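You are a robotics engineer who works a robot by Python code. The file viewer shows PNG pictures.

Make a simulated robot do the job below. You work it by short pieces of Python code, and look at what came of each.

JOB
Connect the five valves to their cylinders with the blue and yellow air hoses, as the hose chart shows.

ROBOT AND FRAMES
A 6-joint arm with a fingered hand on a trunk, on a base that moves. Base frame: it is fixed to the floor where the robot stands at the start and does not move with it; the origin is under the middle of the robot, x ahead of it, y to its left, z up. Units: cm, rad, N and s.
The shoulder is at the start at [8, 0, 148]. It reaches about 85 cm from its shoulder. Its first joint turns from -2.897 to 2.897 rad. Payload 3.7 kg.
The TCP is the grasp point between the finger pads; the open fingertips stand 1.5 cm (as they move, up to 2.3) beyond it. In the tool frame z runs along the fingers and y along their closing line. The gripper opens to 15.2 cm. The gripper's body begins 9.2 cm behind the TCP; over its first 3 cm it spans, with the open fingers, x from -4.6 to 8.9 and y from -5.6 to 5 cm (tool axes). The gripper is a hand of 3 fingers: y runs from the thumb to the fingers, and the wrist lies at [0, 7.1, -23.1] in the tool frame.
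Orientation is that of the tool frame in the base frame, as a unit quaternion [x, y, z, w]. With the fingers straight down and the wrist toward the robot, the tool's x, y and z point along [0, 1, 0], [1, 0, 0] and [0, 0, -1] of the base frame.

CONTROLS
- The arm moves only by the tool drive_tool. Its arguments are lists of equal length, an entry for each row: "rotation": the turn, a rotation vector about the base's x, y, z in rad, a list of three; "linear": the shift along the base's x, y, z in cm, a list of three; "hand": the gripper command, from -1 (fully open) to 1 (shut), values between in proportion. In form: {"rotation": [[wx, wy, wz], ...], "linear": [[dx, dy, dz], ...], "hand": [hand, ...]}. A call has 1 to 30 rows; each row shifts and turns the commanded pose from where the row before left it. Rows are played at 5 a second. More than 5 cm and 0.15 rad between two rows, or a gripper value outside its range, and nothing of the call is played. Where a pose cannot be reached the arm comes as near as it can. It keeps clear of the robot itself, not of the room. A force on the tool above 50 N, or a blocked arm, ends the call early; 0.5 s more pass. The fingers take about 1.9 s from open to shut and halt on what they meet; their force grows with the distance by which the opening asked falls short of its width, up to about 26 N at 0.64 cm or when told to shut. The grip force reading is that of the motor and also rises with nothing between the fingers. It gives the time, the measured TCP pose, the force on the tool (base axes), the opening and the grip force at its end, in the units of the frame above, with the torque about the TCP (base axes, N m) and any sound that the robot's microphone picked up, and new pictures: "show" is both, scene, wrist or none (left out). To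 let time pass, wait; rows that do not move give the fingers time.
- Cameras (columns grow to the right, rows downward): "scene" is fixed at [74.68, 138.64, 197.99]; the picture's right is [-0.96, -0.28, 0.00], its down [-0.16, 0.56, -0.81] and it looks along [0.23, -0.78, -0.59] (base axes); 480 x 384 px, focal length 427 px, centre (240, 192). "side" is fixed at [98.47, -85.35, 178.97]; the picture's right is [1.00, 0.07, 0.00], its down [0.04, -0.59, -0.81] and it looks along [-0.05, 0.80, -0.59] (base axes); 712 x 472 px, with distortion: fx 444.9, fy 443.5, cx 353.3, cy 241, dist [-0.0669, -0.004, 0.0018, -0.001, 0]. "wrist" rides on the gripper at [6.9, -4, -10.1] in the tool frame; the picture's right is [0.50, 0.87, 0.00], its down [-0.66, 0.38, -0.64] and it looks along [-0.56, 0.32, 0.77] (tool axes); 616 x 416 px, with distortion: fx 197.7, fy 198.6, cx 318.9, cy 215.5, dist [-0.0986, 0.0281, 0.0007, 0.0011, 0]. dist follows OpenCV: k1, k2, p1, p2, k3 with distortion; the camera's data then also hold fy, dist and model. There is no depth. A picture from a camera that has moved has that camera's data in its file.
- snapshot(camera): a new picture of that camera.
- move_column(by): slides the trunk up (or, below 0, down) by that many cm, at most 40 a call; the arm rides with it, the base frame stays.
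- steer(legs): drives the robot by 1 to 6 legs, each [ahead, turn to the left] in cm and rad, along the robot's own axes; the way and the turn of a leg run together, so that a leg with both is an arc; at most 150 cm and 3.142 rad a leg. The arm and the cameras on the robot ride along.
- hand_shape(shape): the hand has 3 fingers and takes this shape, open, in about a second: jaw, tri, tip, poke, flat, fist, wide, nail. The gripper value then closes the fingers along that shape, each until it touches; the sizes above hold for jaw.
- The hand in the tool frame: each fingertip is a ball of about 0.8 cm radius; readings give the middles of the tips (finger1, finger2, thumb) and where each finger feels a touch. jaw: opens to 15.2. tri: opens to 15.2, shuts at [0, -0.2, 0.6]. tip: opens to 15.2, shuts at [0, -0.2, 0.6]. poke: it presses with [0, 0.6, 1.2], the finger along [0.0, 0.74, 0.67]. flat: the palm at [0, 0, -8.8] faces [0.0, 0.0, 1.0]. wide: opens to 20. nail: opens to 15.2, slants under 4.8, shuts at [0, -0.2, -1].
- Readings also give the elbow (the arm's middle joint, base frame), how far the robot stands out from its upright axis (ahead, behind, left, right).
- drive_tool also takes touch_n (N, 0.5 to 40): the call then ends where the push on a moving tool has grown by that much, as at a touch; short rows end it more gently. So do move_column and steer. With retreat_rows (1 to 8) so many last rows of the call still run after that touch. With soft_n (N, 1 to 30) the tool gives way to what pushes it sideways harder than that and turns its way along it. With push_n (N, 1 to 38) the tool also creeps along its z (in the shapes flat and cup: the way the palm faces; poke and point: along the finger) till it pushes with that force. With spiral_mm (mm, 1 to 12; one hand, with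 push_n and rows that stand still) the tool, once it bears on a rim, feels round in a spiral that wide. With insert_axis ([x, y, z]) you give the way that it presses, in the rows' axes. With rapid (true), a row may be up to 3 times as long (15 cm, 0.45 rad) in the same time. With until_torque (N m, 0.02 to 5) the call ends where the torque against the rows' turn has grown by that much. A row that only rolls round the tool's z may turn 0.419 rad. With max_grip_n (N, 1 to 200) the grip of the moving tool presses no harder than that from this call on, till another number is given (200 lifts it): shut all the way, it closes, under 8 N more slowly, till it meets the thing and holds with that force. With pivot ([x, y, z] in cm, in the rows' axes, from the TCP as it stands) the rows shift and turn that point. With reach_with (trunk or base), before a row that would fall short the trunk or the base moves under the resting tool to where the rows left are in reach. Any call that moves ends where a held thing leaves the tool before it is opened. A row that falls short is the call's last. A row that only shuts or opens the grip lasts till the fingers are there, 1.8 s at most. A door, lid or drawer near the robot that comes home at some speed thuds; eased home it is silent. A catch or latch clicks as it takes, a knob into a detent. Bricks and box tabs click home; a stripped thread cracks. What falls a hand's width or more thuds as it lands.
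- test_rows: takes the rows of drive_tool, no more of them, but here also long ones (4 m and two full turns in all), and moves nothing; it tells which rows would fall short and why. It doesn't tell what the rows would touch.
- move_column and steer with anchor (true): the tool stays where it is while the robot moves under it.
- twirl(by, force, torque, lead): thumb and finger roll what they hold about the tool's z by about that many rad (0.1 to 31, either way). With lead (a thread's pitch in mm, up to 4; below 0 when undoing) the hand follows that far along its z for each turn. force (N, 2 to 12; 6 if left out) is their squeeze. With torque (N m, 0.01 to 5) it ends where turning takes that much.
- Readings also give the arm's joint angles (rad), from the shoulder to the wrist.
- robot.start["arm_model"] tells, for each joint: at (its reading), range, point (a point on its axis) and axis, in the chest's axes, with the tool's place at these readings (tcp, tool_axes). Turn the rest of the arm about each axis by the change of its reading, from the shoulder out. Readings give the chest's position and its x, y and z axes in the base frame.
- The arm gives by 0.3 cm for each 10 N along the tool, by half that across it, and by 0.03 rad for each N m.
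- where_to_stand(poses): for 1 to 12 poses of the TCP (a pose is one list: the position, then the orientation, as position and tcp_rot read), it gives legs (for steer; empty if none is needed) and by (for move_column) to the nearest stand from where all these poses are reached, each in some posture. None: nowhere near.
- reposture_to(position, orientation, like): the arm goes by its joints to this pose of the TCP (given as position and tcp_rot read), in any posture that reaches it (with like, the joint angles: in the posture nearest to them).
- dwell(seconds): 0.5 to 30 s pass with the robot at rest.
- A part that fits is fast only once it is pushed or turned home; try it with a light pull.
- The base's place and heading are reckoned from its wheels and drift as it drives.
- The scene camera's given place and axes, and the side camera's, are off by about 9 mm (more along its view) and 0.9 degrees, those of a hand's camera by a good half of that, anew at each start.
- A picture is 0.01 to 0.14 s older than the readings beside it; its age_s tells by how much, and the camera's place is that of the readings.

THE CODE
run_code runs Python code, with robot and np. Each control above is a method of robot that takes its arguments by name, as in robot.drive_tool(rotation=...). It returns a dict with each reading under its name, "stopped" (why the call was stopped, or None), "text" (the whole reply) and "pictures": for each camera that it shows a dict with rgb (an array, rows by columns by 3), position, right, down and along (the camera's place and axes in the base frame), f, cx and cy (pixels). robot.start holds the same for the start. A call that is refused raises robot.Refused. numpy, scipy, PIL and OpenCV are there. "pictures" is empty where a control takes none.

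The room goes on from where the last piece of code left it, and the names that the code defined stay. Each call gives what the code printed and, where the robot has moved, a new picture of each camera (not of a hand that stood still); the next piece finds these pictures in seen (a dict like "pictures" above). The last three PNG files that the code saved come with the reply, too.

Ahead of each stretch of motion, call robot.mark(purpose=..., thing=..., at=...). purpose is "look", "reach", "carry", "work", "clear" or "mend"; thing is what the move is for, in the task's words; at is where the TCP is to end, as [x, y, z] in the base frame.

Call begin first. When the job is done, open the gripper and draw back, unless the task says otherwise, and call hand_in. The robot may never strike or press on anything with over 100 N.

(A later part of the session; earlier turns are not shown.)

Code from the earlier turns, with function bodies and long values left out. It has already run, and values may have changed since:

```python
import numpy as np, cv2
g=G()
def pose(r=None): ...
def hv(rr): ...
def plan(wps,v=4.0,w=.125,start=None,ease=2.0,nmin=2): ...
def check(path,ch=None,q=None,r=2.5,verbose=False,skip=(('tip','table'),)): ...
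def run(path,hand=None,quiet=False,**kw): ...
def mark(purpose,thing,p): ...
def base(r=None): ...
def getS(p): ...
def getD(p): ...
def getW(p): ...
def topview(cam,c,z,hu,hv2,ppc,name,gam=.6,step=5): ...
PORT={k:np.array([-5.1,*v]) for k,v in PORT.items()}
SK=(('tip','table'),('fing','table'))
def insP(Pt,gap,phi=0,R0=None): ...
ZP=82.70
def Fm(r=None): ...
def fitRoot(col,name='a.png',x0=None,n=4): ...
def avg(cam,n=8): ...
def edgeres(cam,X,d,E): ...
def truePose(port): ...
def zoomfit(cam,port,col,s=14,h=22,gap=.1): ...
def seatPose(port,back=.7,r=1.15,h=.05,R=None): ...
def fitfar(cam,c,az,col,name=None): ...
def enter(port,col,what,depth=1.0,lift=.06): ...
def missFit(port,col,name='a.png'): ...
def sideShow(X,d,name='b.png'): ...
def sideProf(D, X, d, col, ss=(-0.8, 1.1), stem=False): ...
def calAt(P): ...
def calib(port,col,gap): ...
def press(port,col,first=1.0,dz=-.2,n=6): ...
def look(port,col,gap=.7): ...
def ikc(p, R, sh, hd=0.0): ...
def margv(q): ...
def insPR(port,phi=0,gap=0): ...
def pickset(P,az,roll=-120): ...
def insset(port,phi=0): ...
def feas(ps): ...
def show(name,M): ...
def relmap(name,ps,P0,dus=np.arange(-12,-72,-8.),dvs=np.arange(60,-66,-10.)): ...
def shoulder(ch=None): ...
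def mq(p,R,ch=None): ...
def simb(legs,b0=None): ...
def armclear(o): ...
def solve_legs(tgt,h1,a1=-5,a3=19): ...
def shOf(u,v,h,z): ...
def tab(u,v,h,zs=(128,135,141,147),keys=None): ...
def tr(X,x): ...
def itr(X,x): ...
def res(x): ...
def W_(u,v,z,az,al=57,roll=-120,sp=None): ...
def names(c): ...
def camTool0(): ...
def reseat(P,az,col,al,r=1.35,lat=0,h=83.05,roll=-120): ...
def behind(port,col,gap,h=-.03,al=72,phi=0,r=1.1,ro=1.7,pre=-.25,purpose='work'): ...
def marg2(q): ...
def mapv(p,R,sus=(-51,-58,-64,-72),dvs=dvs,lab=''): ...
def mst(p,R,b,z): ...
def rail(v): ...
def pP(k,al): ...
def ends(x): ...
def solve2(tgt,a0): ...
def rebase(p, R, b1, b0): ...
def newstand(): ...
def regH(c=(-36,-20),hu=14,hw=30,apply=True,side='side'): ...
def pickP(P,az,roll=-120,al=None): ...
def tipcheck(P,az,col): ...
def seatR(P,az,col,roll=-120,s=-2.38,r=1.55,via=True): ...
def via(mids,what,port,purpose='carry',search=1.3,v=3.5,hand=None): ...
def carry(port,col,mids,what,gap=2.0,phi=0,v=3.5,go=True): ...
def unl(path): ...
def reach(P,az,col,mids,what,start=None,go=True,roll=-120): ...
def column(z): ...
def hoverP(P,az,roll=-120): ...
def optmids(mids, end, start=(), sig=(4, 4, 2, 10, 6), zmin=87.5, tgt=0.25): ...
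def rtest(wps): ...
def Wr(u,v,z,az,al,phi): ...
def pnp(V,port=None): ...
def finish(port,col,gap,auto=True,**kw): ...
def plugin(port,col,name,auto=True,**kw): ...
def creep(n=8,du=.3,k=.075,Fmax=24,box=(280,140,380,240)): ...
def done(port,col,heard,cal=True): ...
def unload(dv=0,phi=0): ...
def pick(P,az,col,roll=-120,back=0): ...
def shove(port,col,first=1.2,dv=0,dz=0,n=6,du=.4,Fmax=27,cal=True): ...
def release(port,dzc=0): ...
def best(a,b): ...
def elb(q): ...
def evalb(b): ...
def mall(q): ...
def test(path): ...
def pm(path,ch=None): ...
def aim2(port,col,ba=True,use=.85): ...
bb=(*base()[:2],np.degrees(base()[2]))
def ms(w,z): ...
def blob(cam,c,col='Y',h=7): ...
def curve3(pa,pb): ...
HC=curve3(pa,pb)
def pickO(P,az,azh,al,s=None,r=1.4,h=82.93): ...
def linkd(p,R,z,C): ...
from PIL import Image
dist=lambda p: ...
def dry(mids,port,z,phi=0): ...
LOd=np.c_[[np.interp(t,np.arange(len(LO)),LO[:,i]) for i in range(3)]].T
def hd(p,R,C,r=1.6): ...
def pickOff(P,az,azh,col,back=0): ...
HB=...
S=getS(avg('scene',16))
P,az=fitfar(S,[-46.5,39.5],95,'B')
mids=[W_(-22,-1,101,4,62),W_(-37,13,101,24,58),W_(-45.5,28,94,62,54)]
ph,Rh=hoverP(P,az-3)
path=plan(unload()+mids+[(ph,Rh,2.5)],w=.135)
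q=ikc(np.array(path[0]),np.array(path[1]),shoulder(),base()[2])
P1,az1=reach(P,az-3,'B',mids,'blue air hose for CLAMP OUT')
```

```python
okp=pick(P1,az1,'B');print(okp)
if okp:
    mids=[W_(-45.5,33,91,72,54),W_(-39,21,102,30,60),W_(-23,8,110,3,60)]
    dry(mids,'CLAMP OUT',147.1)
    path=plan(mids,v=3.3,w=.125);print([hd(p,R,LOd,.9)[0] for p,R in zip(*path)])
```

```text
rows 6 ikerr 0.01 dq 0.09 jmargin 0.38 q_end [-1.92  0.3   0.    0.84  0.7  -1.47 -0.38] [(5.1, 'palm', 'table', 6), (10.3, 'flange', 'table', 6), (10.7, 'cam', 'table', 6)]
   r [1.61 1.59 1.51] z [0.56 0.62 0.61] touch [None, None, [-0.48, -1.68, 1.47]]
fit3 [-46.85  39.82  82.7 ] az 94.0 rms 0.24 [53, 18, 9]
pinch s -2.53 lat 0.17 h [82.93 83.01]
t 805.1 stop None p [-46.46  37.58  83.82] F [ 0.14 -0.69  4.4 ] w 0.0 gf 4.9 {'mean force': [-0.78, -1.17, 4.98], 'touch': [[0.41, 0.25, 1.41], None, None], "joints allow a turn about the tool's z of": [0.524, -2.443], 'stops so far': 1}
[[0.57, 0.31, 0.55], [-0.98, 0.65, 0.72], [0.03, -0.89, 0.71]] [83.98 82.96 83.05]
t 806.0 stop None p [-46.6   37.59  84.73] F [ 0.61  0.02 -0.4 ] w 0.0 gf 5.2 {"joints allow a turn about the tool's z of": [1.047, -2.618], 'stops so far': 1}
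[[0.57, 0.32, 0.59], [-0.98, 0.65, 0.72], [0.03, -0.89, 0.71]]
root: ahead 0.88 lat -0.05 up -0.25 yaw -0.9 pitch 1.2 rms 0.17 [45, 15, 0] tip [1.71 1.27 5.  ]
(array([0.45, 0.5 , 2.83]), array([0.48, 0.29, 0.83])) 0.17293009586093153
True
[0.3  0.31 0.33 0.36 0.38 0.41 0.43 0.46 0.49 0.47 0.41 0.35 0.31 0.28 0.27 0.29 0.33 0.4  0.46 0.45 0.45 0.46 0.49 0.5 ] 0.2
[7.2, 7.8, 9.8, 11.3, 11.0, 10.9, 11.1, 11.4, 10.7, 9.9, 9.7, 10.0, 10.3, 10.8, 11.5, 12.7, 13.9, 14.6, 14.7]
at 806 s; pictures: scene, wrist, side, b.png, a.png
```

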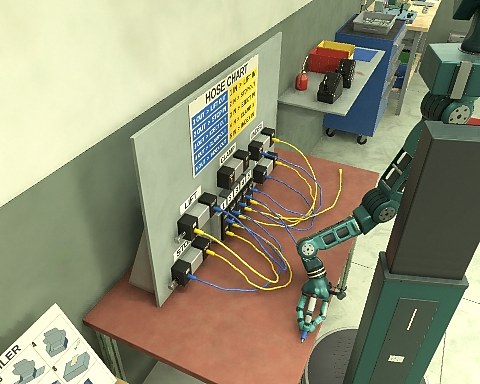

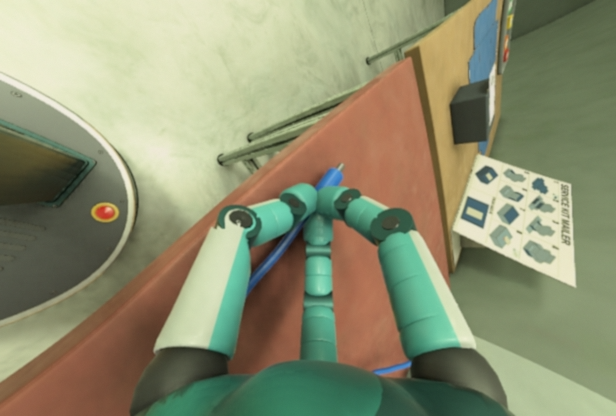

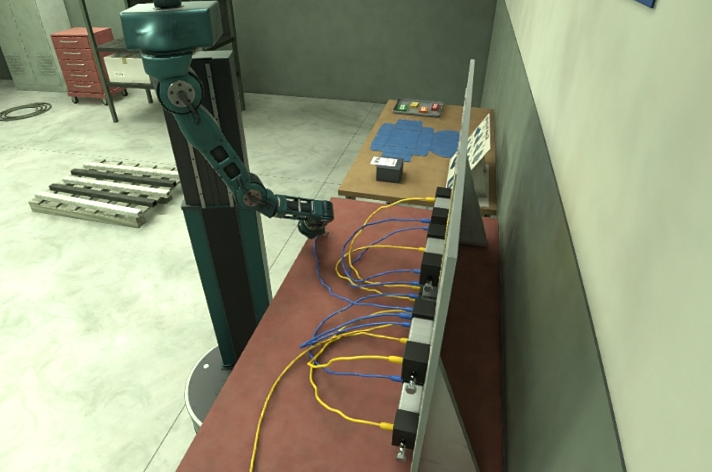

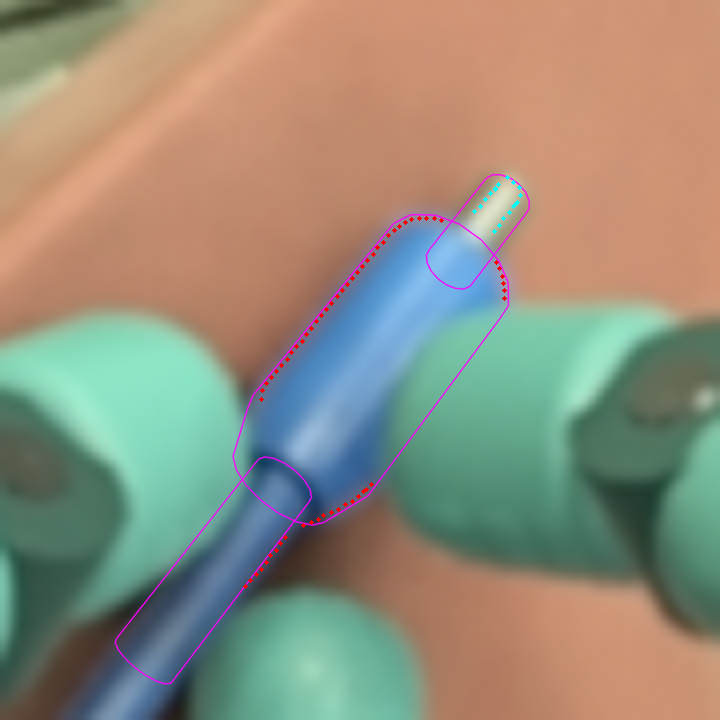

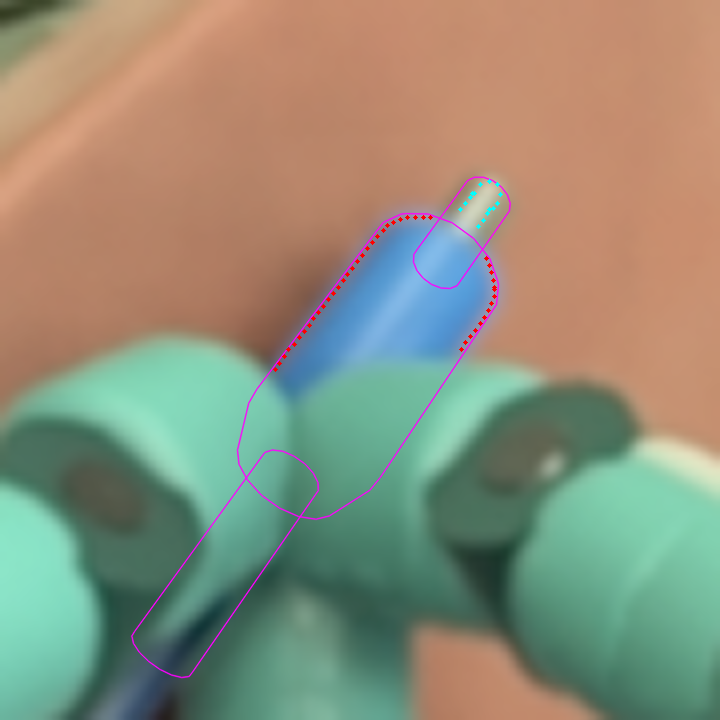

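```python
pl0=g.plug
via(mids,'blue air hose for CLAMP OUT','CLAMP OUT',v=3.3);fitRoot('B');print(g.plug,g.rms)
if g.rms>.35: g.plug=pl0
carry('CLAMP OUT','B',[],'blue air hose for CLAMP OUT',v=3)
```

```text
rows 18 ikerr 0.01 dq 0.20 jmargin 0.28 q_end [-1.29 -0.03  0.    2.19  0.59 -1.52  0.89] [(5.9, 'palm', 'table', 0), (11.1, 'flange', 'table', 0), (11.3, 'cam', 'table', 0)]
margin min 0.27 at 0/18, end 0.37, largest joint step 0.20, q1 -1.93..-1.29, elbow x 4.0
every row is in reach
t 810.0 stop None p [-23.2    7.99 110.13] F [0.37 0.18 0.  ] w 0.0 gf 4.9 {"joints allow a turn about the tool's z of": [1.571, -4.189], 'stops so far': 1}
   off target [-0.2  -0.01  0.13] ang 0.003
['CLAMP IN', 'CLAMP OUT'] [0. 0.] [-0.05 -0.    0.01]
root: ahead 0.73 lat 0.01 up -0.26 yaw -1.7 pitch 4.7 rms 0.35 [43, 17, 0] tip [1.81 1.32 4.73]
(array([0.46, 0.46, 2.66]), array([0.51, 0.33, 0.79])) 0.34764996144720406
rows 8 ikerr 0.00 dq 0.09 jmargin 0.37 q_end [-1.25  0.33  0.    1.76  0.6  -1.58  0.91] [(4.9, 'tip', 'CLAMP', 8), (5.6, 'fing', 'CLAMP', 8), (9.4, 'tip', 'valves', 8)]
margin min 0.36 at 0/8, end 0.42, largest joint step 0.09, q1 -1.28..-1.25, elbow x 9.0
every row is in reach
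t 811.9 stop None p [-12.09   6.62 108.88] F [-0.16 -0.24 -0.3 ] w 0.0 gf 5.0 {"joints allow a turn about the tool's z of": [1.745, -4.014], 'stops so far': 1}
   off target [ 0.15 -0.05 -0.12] ang 0.004
[[0.57, 0.32, 0.59], [-0.98, 0.65, 0.72], [0.03, -0.89, 0.71]]
root: ahead 0.80 lat -0.04 up -0.13 yaw -2.0 pitch 2.0 rms 0.31 [36, 16, 0] tip [1.76 1.38 4.83]
['CLAMP OUT'] [0.] shift [ 0.05 -0.02 -0.02] tip [ -6.82   6.39 107.58] dir [ 1.   -0.   -0.05] to hole [1.71 0.18 0.3 ]
side: body -0.06 (128) stem 0.00 (111) cal 0.09 -> -0.13 True
=> e [1.61 0.25 0.39] dir [ 1.   -0.01 -0.06]
at 812 s; pictures: scene, wrist, side, a.png, b.png
```

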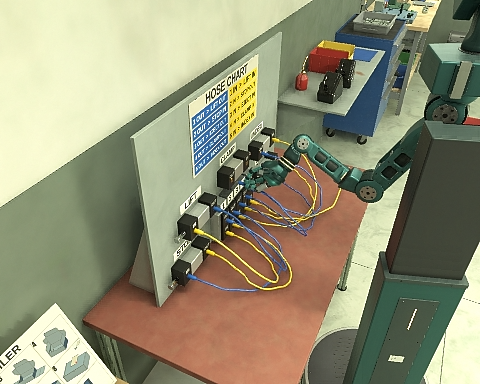

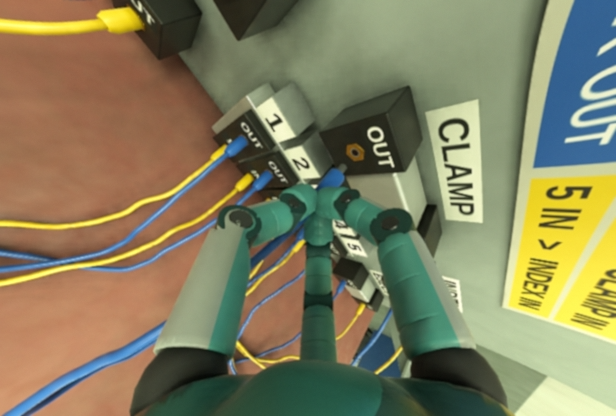

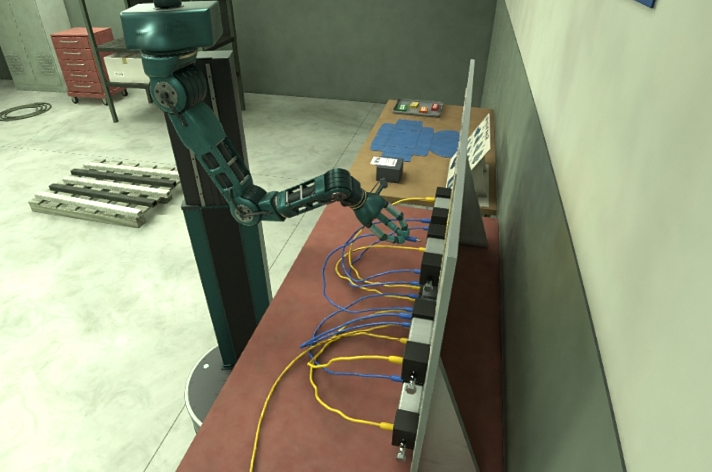

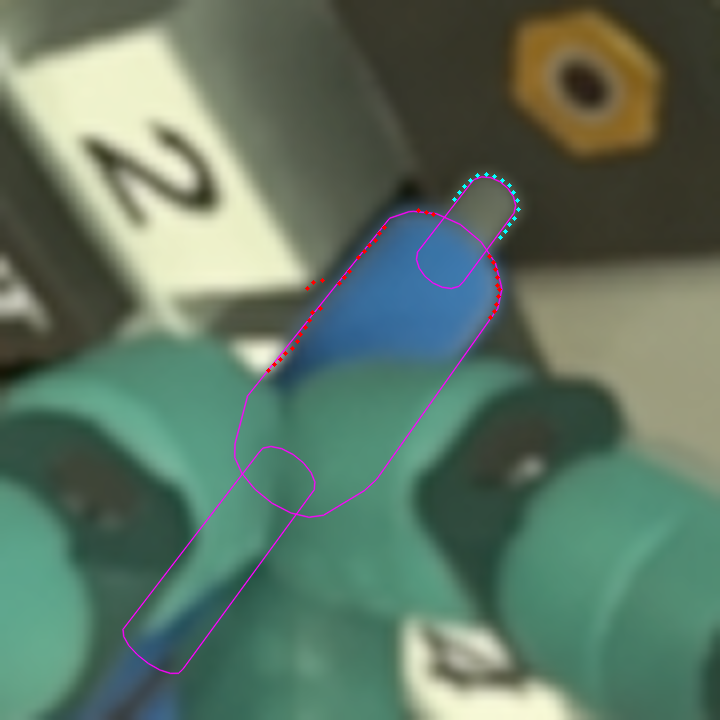

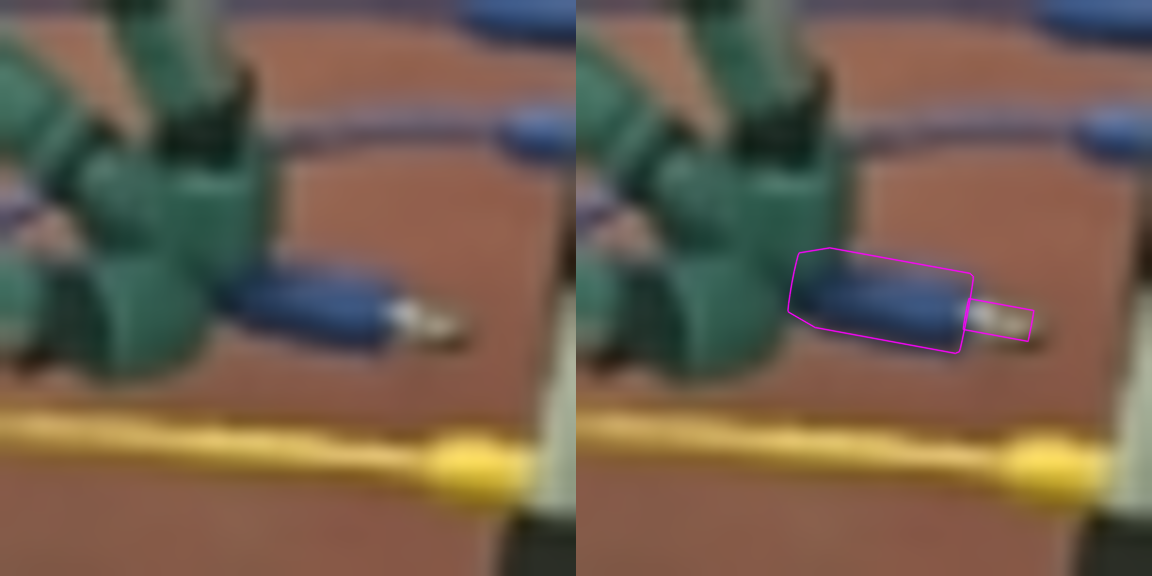

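```python
plugin('CLAMP OUT','B','blue air hose',al=71)
```

```text
entered F [-4.4 -0.2  0.3] None [[0.57, 0.32, 0.59], [-0.98, 0.65, 0.72], [0.03, -0.89, 0.71]]
front gap 0.56 [ 0.1  -0.03] [ 1.1 -0.8] 0
step [-0.33 -0.28 -0.5 ] turn [ 0.   -0.28 -0.04] (0.87, array([-1.26,  0.21,  0.  ,  1.68,  0.65, -1.13,  0.63]))
[(1.5, 'tip', 'CLAMP'), (2.9, 'fing', 'CLAMP'), (6.8, 'tip', 'panel')]
[-4.82  0.09  0.58] [ 0.1  0.4 -0. ] 5.0 [[0.59, 0.23, 0.38], [-0.95, 0.53, 0.55], [0.0, -1.21, 0.47]]
free fit [ 0.   -0.17  0.21] [-0.4 -1.8]
tips rel. rear [[-0.75, 0.08, 1.01], [-0.98, -0.95, -0.16], [-1.06, 1.03, -0.18]] dir [ 1.   -0.01 -0.03] rear-port [-3.56 -0.16  0.26] side -0.02 (129) cal 0.09
[ -9.33   6.45 108.62] [-12.5   0.2   1.5] 5.0 [[0.59, 0.23, 0.38], [-0.95, 0.53, 0.55], [0.0, -1.21, 0.47]] [True, False, True] None None
[ -9.28   6.47 108.69] [-14.1   0.2   1.6] 4.7 [[0.59, 0.23, 0.38], [-0.95, 0.53, 0.55], [0.0, -1.21, 0.47]] [True, False, True] None None
[ -9.23   6.57 108.78] [-16.    0.5   0.4] 4.8 [[0.48, 0.26, 0.36], [-0.95, 0.53, 0.55], [0.0, -1.21, 0.47]] [True, True, True] None None
[ -8.75   6.65 108.87] [-14.4   1.3   0.5] 4.8 [[0.48, 0.26, 0.36], [-0.95, 0.53, 0.55], [0.0, -1.21, 0.47]] [True, True, True] snap None
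front gap 0.03 [-0.14  0.14] [ 2.  -1.4] 1
side offset in hole 0.16 (119), predicted 0.09
LATCHED CLAMP OUT 19 ['1IN', '1OUT', '2IN', '2OUT', '3IN', '3OUT', '4IN', '4OUT', '5IN', '5OUT', 'CLAMP OUT', 'EJECT IN', 'EJECT OUT', 'INDEX IN', 'INDEX OUT', 'LIFT IN', 'LIFT OUT', 'STOP IN', 'STOP OUT']
at 821 s; pictures: scene, wrist, side, a.png, c.png, b.png
```

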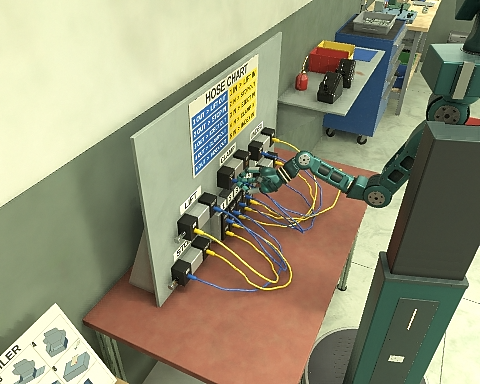

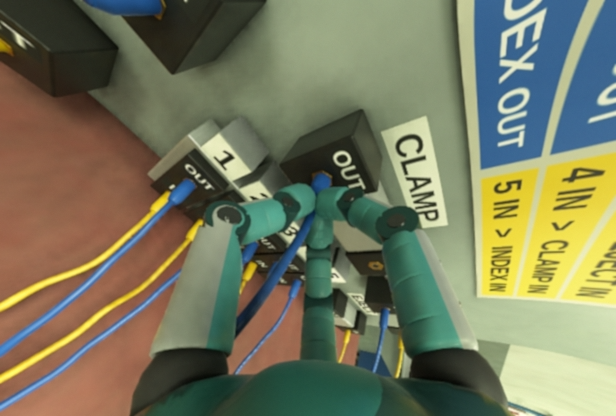

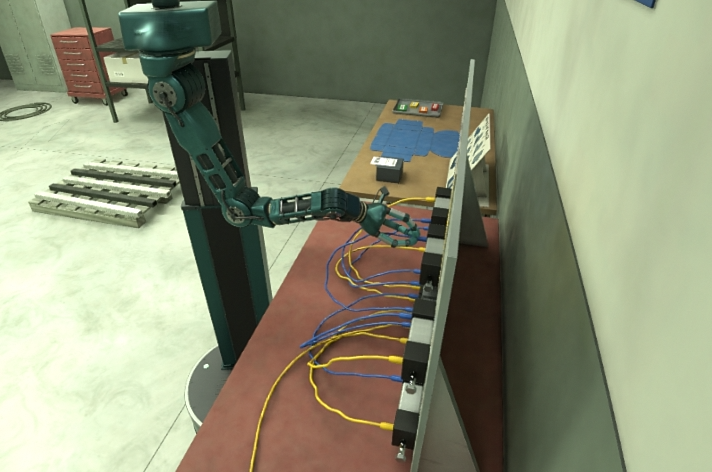

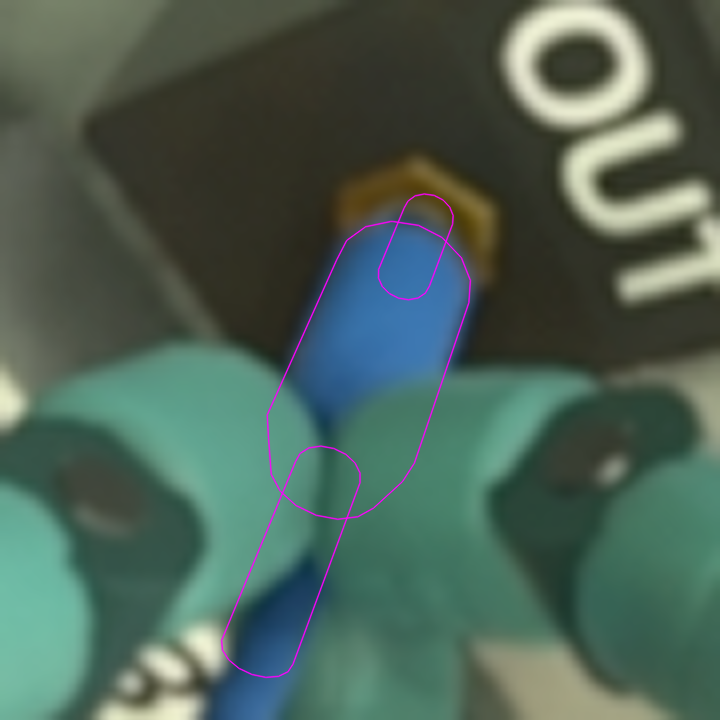

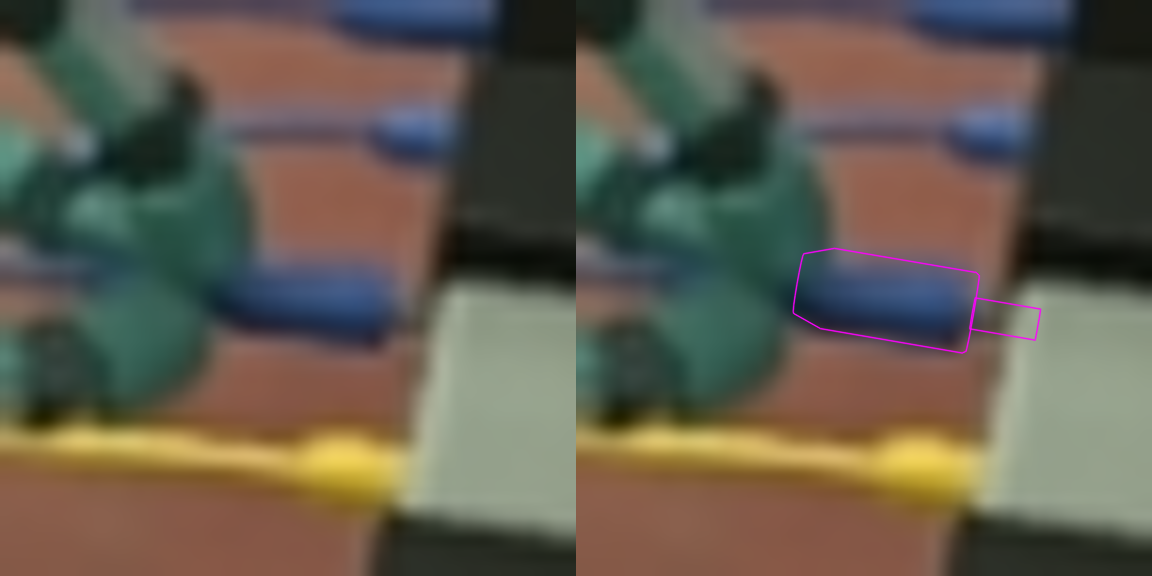

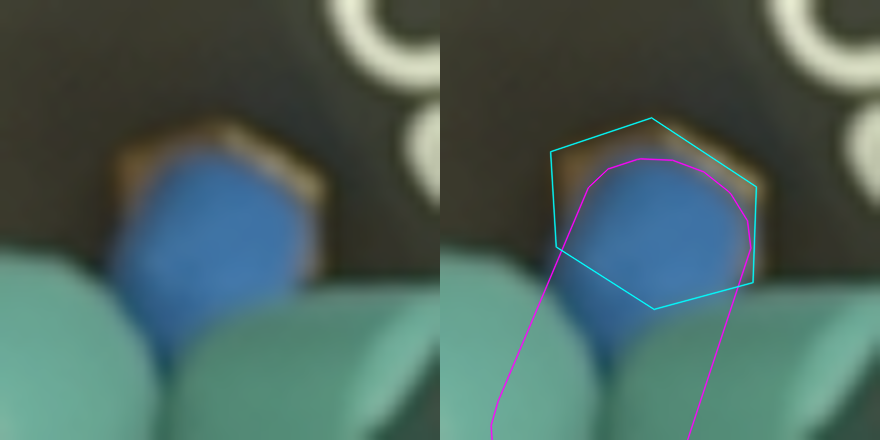

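```python
topview(S,(-33,-48),82.5,14,22,24,'a.png');S2=getS(avg('scene',16));topview(S2,(-33,-48),82.5,14,22,24,'b.png')
Image.fromarray(S2['rgb'].astype(np.uint8)[120:280,210:410]).resize((1200,960),Image.BICUBIC).save('c.png')
```

```text
at 821 s; pictures: a.png, b.png, c.png
```

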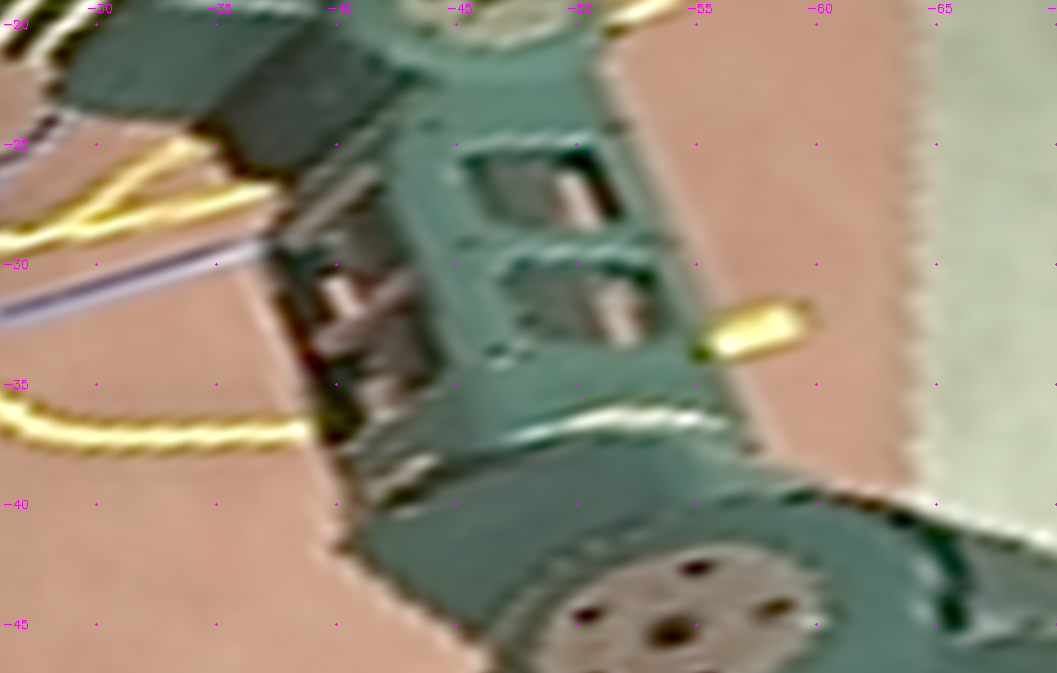

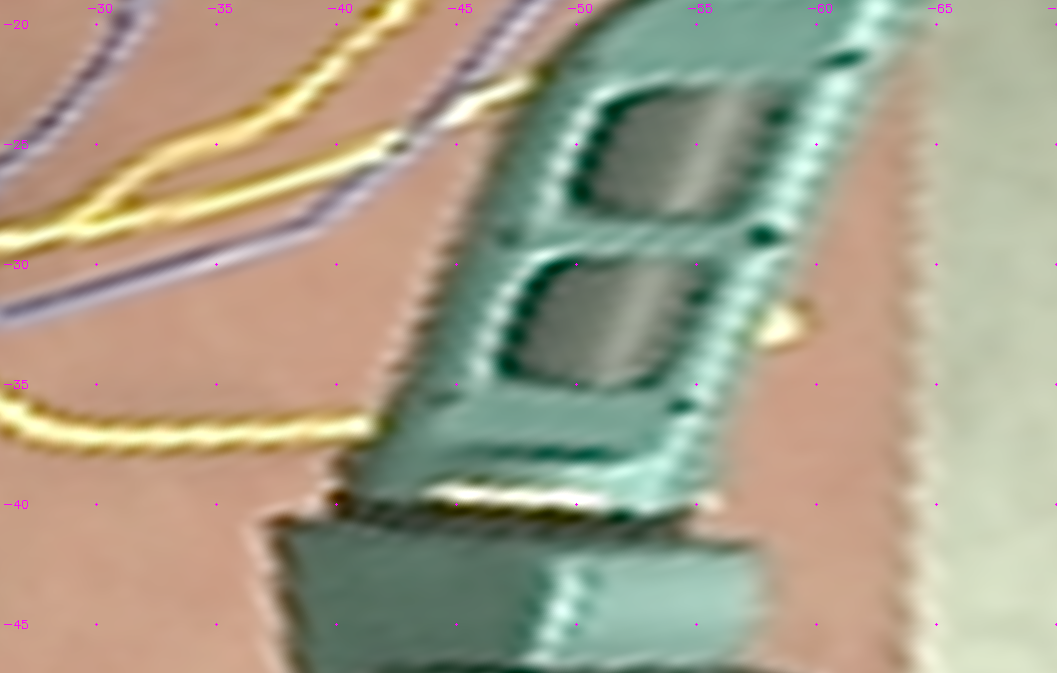

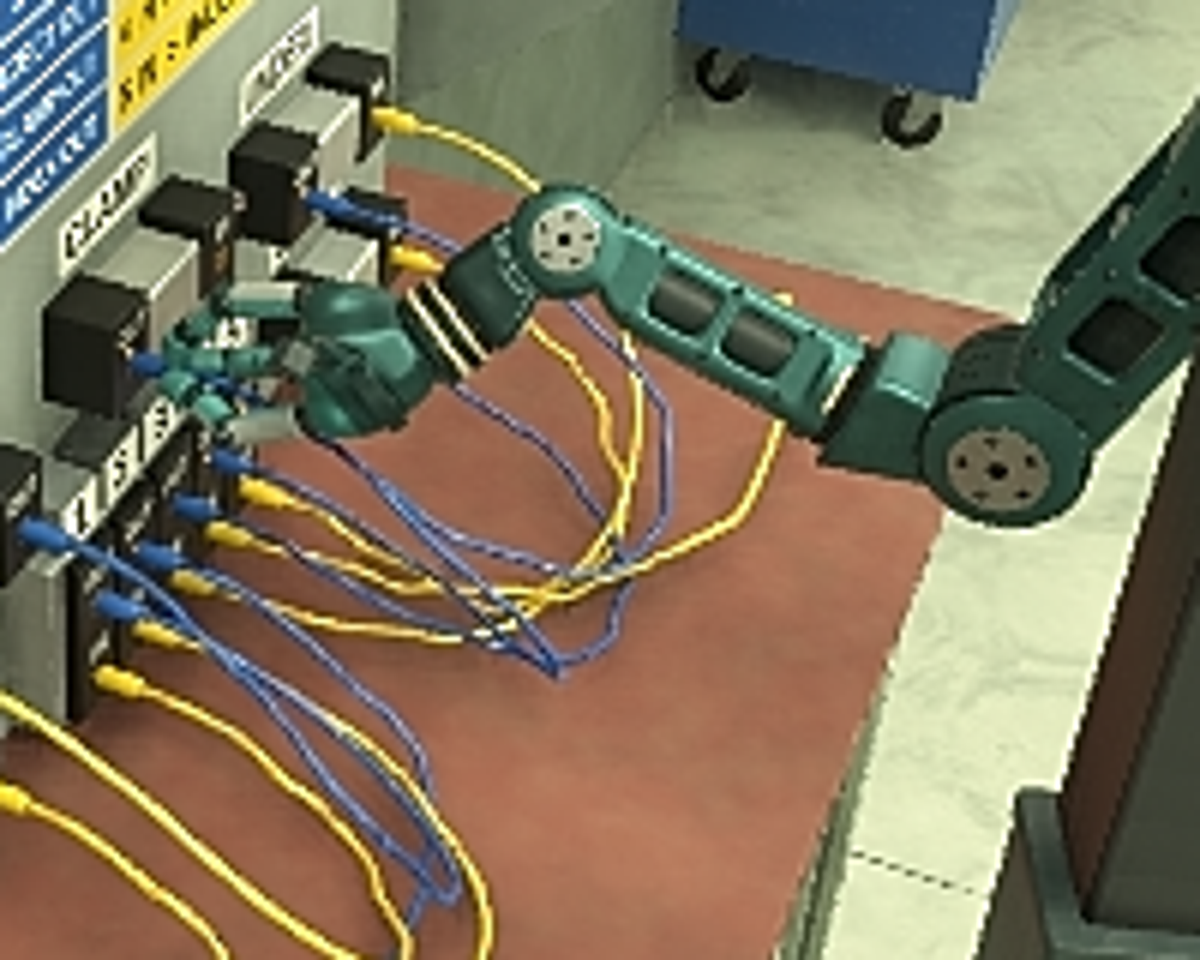

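```python
P=np.array([-32.8,-57.3,ZP]);az=-75;g.al=51;g.hb=3.8
pp,RR=pickP(P,az);ph,Rh=hoverP(P,az)
for z in (128,130,132,134,136,138,140): print(z,ms((pp,RR),z),ms((ph,Rh),z)[0],linkd(pp,RR,z,np.r_[HB,HC]))
for w in [(-22,0,114,-10,64),(-30,-18,114,-35,60),(-35,-38,111,-60,56),(-35,-44,108,-66,54)]: print(w,ms(W_(*w),147.1),ms(W_(w[0],w[1],w[2]-14,*w[3:]),133.1)[0])
```

```text
128 ('0.84', array([-0.2 ,  0.56,  0.  ,  1.14,  0.5 , -1.14,  0.96])) 0.71 0.84 fore 21.7 hand 14.7 elbow z 101
130 ('0.76', array([-0.2 ,  0.57,  0.  ,  1.06,  0.52, -1.07,  0.92])) 0.77 0.76 fore 21.7 hand 14.7 elbow z 103
132 ('0.67', array([-0.2 ,  0.58,  0.  ,  0.97,  0.54, -1.  ,  0.87])) 0.84 0.67 fore 21.7 hand 14.7 elbow z 105
134 ('0.56', array([-0.2 ,  0.59,  0.  ,  0.86,  0.58, -0.92,  0.81])) 0.90 0.56 fore 21.7 hand 14.7 elbow z 108
136 ('0.42', array([-0.2 ,  0.63,  0.  ,  0.72,  0.63, -0.83,  0.73])) 0.82 0.42 fore 21.7 hand 14.7 elbow z 110
138 ('0.20', array([-0.2 ,  0.7 ,  0.  ,  0.5 ,  0.73, -0.71,  0.59])) 0.72 0.20 fore 21.7 hand 14.7 elbow z 114
140 ('-0.11', array([-0.2 ,  0.78,  0.  ,  0.19,  0.9 , -0.59,  0.38])) 0.61 -0.11 fore 21.7 hand 14.7 elbow z 118
(-22, 0, 114, -10, 64) ('0.28', array([-1.15, -0.  ,  0.  ,  2.28,  0.54, -1.53,  0.97])) 0.28
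(-30, -18, 114, -35, 60) ('0.16', array([-0.67, -0.06,  0.  ,  2.4 ,  0.57, -1.66,  1.02])) 0.16
(-35, -38, 111, -60, 56) ('0.42', array([-0.29,  0.16,  0.  ,  2.06,  0.53, -1.58,  1.03])) 0.42
(-35, -44, 108, -66, 54) ('0.54', array([-0.24,  0.26,  0.  ,  1.8 ,  0.51, -1.46,  1.01])) 0.54
at 821 s; pictures: none, as the robot has not moved
```

```python
path=plan(unload()+[W_(-21,0,113,-10,64),W_(-30,-19,111,-37,60),W_(-35.5,-46,105,-69,53)],w=.135);check(path,r=1.7,skip=SK);ok=test(path);print(min(hd(p,R,np.r_[HB,HC])[0] for p,R in zip(*path)),hd(path[0][-1]-[0,0,11.6],path[1][-1],np.r_[HB,HC]));assert ok and g.ok
mark('reach','yellow air hose for CLAMP IN',pp);run(unl(path),hand=hv(1.6),max_grip_n=12);column(135.5)
cam=getW(avg('wrist',3));P,az=fitfar(cam,P[:2],az,'Y');topview(cam,(-33,-52),82.6,10,12,30,'a.png')
```

```text
rows 20 ikerr 0.00 dq 0.16 jmargin 0.22 q_end [-0.22  0.28  0.    1.66  0.5  -1.35  0.99] [(1.5, 'tip', 'CLAMP', 0), (3.0, 'fing', 'CLAMP', 0), (6.8, 'tip', 'panel', 0)]
margin min 0.21 at 10/20, end 0.65, largest joint step 0.16, q1 -1.26..-0.22, elbow x 7.6
every row is in reach
11.9 (9.1, 16)
t 825.9 stop None p [-35.46 -46.13 105.22] F [ 0.49 -0.41  1.1 ] w 1.58 gf 0.1 {"joints allow a turn about the tool's z of": [1.396, -4.363], 'stops so far': 1}
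   off target [ 0.93 -0.13  0.22] ang 0.014
chest [-69.7   7.2 135.6] [-35.49 -46.26  93.51] None
far fit [-32.77 -55.79] az -73
at 828 s; pictures: scene, wrist, side, a.png
```

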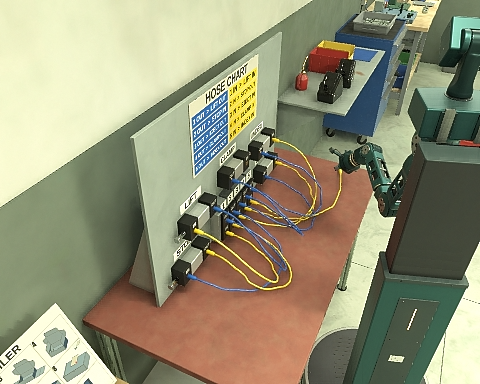

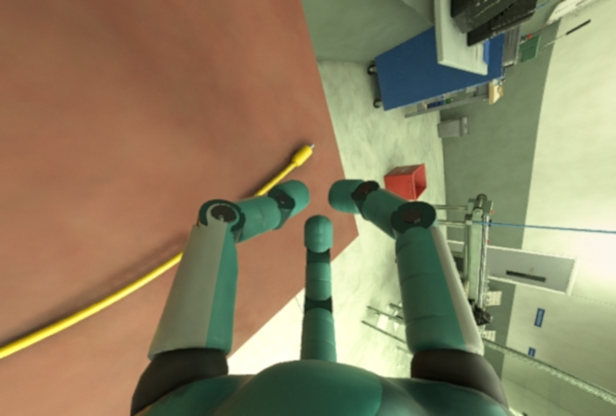

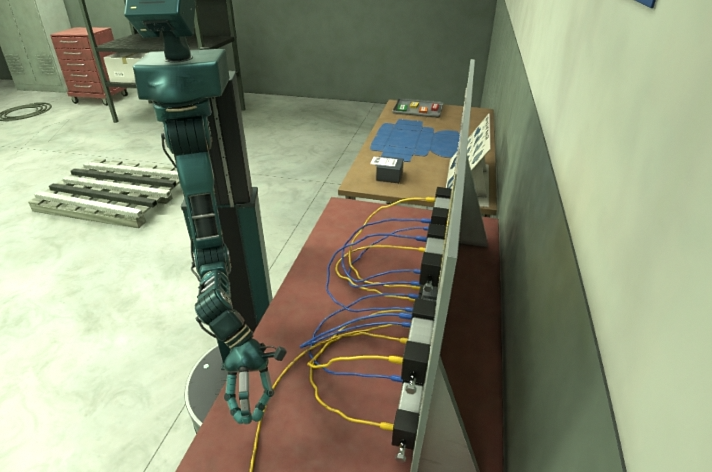

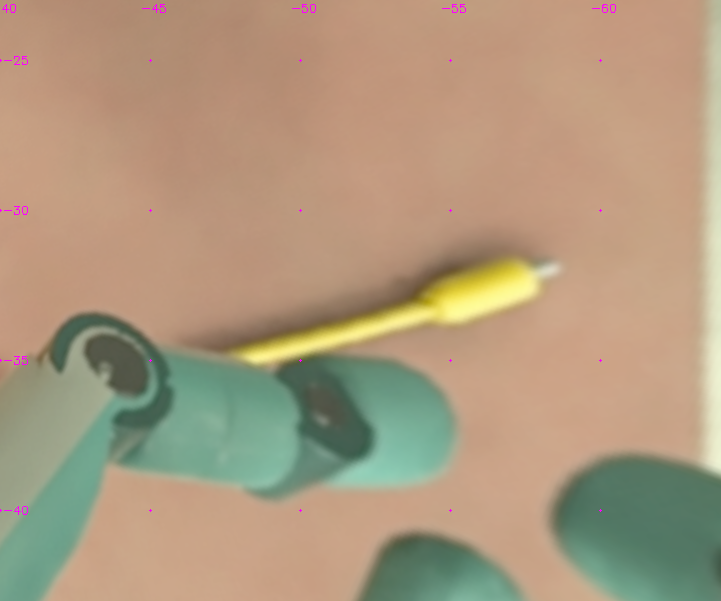

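```python
g.hb=3.4
P1,az1=reach(P,az,'Y',[],'yellow air hose for CLAMP IN',start=[]);print(P1,az1,g.rms)
okp=P1 is not None and np.linalg.norm(P1-P)<1 and pick(P1,az1,'Y',back=1.0);print(okp)
```

```text
rows 6 ikerr 0.01 dq 0.12 jmargin 0.68 q_end [-0.2   0.43  0.    1.2   0.54 -1.08  0.88] [(7.8, 'palm', 'table', 6), (13.0, 'cam', 'table', 6), (13.0, 'flange', 'table', 6)]
margin min 0.66 at 0/6, end 0.90, largest joint step 0.12, q1 -0.22..-0.20, elbow x 20.6
every row is in reach
pick margin 0.58 [-0.19  0.55  0.    0.88  0.61 -0.92  0.74] [(5.0, 'palm', 'table'), (10.2, 'cam', 'table')]
t 829.5 stop None p [-34.36 -50.86  86.74] F [-0.47  0.31  0.1 ] w 1.58 gf 0.0 {"joints allow a turn about the tool's z of": [1.222, -4.538], 'stops so far': 1}
   off target [-0.11  0.19  0.06] ang 0.010
fit3 [-32.77 -55.69  82.7 ] az -71.8 rms 0.32 [76, 14, 9]
[-32.77 -55.69  82.7 ] -71.78853819192115 0.32477609739769847
rows 6 ikerr 0.00 dq 0.09 jmargin 0.86 q_end [-0.19  0.55  0.    0.89  0.62 -0.94  0.73] [(5.1, 'palm', 'table', 6), (10.3, 'cam', 'table', 6), (10.3, 'flange', 'table', 6)]
   r [1.6  1.73 1.46] z [0.62 0.51 0.58] touch [None, None, [-0.47, -1.68, 1.41]]
fit3 [-32.64 -55.67  82.7 ] az -71.3 rms 0.22 [54, 19, 22]
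pinch s -2.29 lat 0.00 h [82.84 82.99]
t 833.1 stop None p [-33.28 -53.53  83.82] F [0.9  0.08 5.6 ] w 0.01 gf 5.3 {'mean force': [-0.65, 0.29, 4.47], 'touch': [[0.6, 0.33, 1.49], None, None], "joints allow a turn about the tool's z of": [1.047, -1.92], 'stops so far': 1}
[[0.71, 0.35, 0.68], [-0.93, 0.49, 0.74], [-0.01, -0.86, 0.81]] [84.01 82.92 82.97]
t 834.2 stop None p [-33.62 -52.49  84.73] F [-0.9   0.94 -0.1 ] w 0.01 gf 5.0 {"joints allow a turn about the tool's z of": [1.222, -4.538], 'stops so far': 1}
[[0.47, 0.3, 0.57], [-0.93, 0.49, 0.74], [-0.01, -0.86, 0.81]]
root: ahead 0.67 lat -0.08 up -0.13 yaw 2.9 pitch 0.4 rms 0.20 [47, 16, 0] tip [1.78 0.96 4.84]
(array([0.46, 0.35, 2.66]), array([0.5 , 0.23, 0.83])) 0.19595352987755998
True
at 834 s; pictures: scene, wrist, side, b.png, a.png
```

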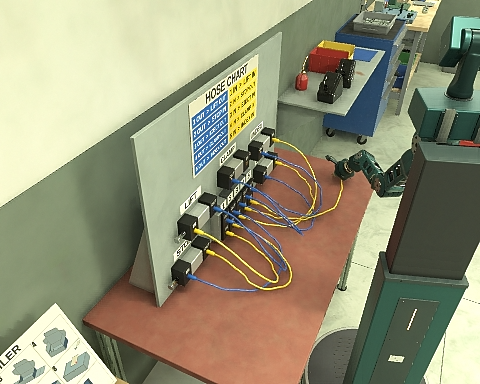

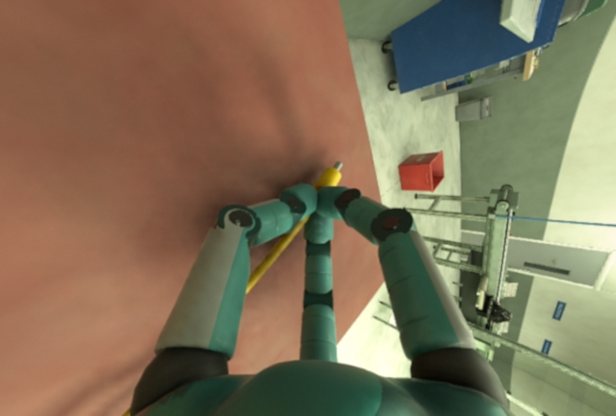

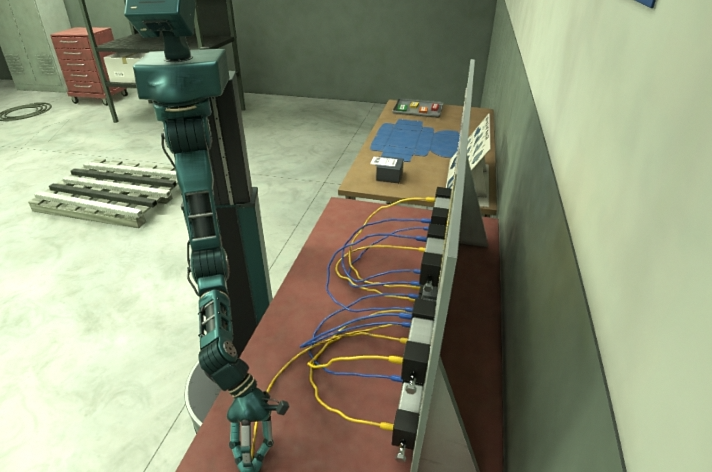

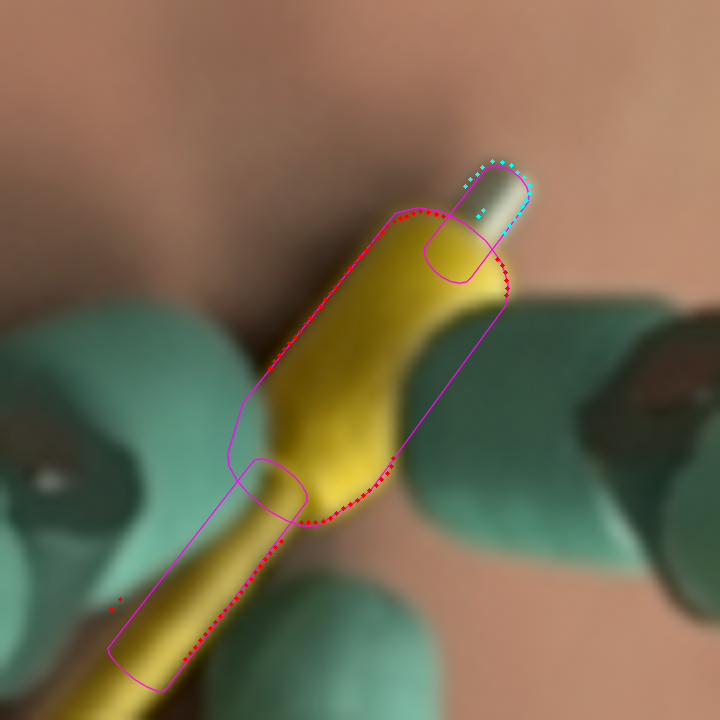

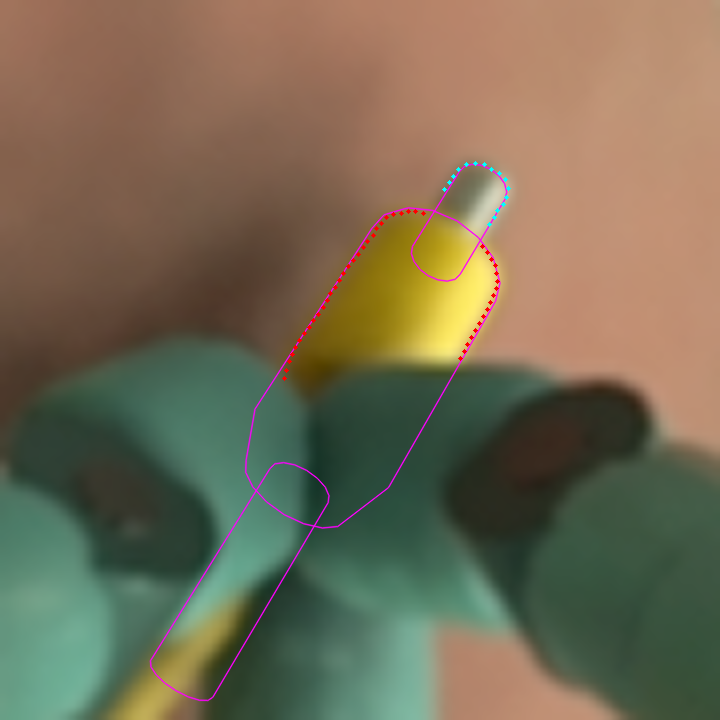

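```python
mids=[W_(-39,-38,99,-60,54),W_(-39.5,-21,103,-33,58),W_(-33,-6.5,107,-6,61),W_(-22,-5.5,110,0,60)]
dry(mids,'CLAMP IN',147.1)
p0,R0=pose();path=plan(mids,v=3.3,w=.125,start=(p0+[0,0,11.6],R0));print([hd(p,R,np.r_[HB,HC],.9)[0] for p,R in zip(*path)])
```

```text
[0.69 0.76 0.91 0.83 0.77 0.72 0.68 0.63 0.48 0.34 0.23 0.12 0.04 0.   0.04 0.15 0.26 0.29 0.27 0.28 0.3  0.33 0.35 0.36 0.4  0.41] 0.19
[13.4, 13.1, 12.6, 12.6, 12.0, 12.0, 12.4, 12.8, 12.4, 12.6, 12.2, 12.3, 13.0, 14.0, 15.1, 16.0, 16.6, 16.7, 16.5, 15.7, 15.0, 14.7]
at 834 s; pictures: none, as the robot has not moved
```

```python
for mids in ([W_(-36,-38,100,-58,54),W_(-35,-21,104,-34,56),W_(-30,-7,107,-8,58),W_(-22,-5.5,110,0,60)],
             [W_(-37,-38,99,-60,52),W_(-35.5,-21,102,-38,54),W_(-30,-7,105.5,-10,56),W_(-22,-5.5,109.5,0,59)],
             [W_(-36,-38,100,-60,52),W_(-33.5,-21,103.5,-38,54),W_(-28.5,-7.5,106.5,-10,57),W_(-21,-5.5,109.5,0,59)]):
    dry(mids,'CLAMP IN',147.1);path=plan(mids,v=3.3,w=.125,start=(p0+[0,0,11.6],R0));X,d=g.plug
    print(min(hd(p,R,np.r_[HB,HC],.9)[0] for p,R in zip(*path)),min(np.linalg.norm(p+R@(X+2.6*d)-np.r_[HB,HC],axis=1).min() for p,R in zip(*path)).round(1))
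```

```text
[0.69 0.76 0.91 0.83 0.76 0.7  0.65 0.6  0.55 0.47 0.41 0.34 0.3  0.29 0.29 0.31 0.28 0.27 0.3  0.32 0.34 0.36 0.4  0.41] 0.19
9.9 8.0
[0.69 0.76 0.9  0.82 0.75 0.69 0.65 0.62 0.56 0.45 0.36 0.29 0.27 0.3  0.32 0.34 0.29 0.27 0.29 0.32 0.34 0.36 0.39 0.41] 0.19
9.0 7.0
[0.69 0.76 0.9  0.82 0.75 0.69 0.64 0.61 0.57 0.5  0.45 0.4  0.36 0.33 0.33 0.35 0.32 0.28 0.3  0.32 0.34 0.36 0.4  0.41] 0.19
8.4 6.5
at 834 s; pictures: none, as the robot has not moved
```

```python
pl0=g.plug;mids=[W_(-37,-38,99,-60,52),W_(-35.5,-21,102,-38,54),W_(-30,-7,105.5,-10,56),W_(-22,-5.5,109.5,0,59)]
mark('carry','yellow air hose for CLAMP IN',insP(PORT['CLAMP IN'],2)[0]);column(147.2);print(Fm().round(1),g.r['fingertips'])
via(mids,'yellow air hose for CLAMP IN','CLAMP IN',v=3.2);fitRoot('Y');print(g.plug,g.rms,Fm().round(1))
S=getS(avg('scene',10));Image.fromarray(S['rgb'].astype(np.uint8)[130:290,200:400]).resize((1200,960),Image.BICUBIC).save('c.png')
D=getD(avg('side',8));Image.fromarray(D['rgb'].astype(np.uint8)[220:400,230:450]).resize((1320,1080),Image.BICUBIC).save('b.png')
```

```text
chest [-69.7   7.1 147. ] [-33.73 -52.61  96.46] None
[-0.2 -0.5  0.2] [[0.47, 0.3, 0.57], [-0.93, 0.49, 0.74], [-0.01, -0.86, 0.81]]
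rows 20 ikerr 0.00 dq 0.17 jmargin 0.28 q_end [-0.85  0.06  0.    2.09  0.79 -1.73  0.64] [(14.8, 'tip', 'CLAMP', 20), (15.7, 'fing', 'CLAMP', 20), (17.6, 'palm', 'table', 0)]
margin min 0.27 at 20/20, end 0.27, largest joint step 0.17, q1 -0.85..-0.19, elbow x 2.7
every row is in reach
t 840.6 stop None p [-21.85  -5.45 109.38] F [0.18 0.14 0.2 ] w 0.01 gf 4.5 {"joints allow a turn about the tool's z of": [2.094, -3.84], 'stops so far': 1}
   off target [ 0.15  0.05 -0.12] ang 0.007
['CLAMP IN'] [0.1] [0.05 0.1  0.03]
root: ahead 0.71 lat -0.10 up -0.16 yaw -0.4 pitch 0.5 rms 0.22 [43, 16, 0] tip [1.65 1.18 4.89]
(array([0.41, 0.45, 2.71]), array([0.47, 0.28, 0.83])) 0.22404300560032978 [0.2 0.1 0.2]
at 841 s; pictures: scene, wrist, side, a.png, c.png, b.png
```

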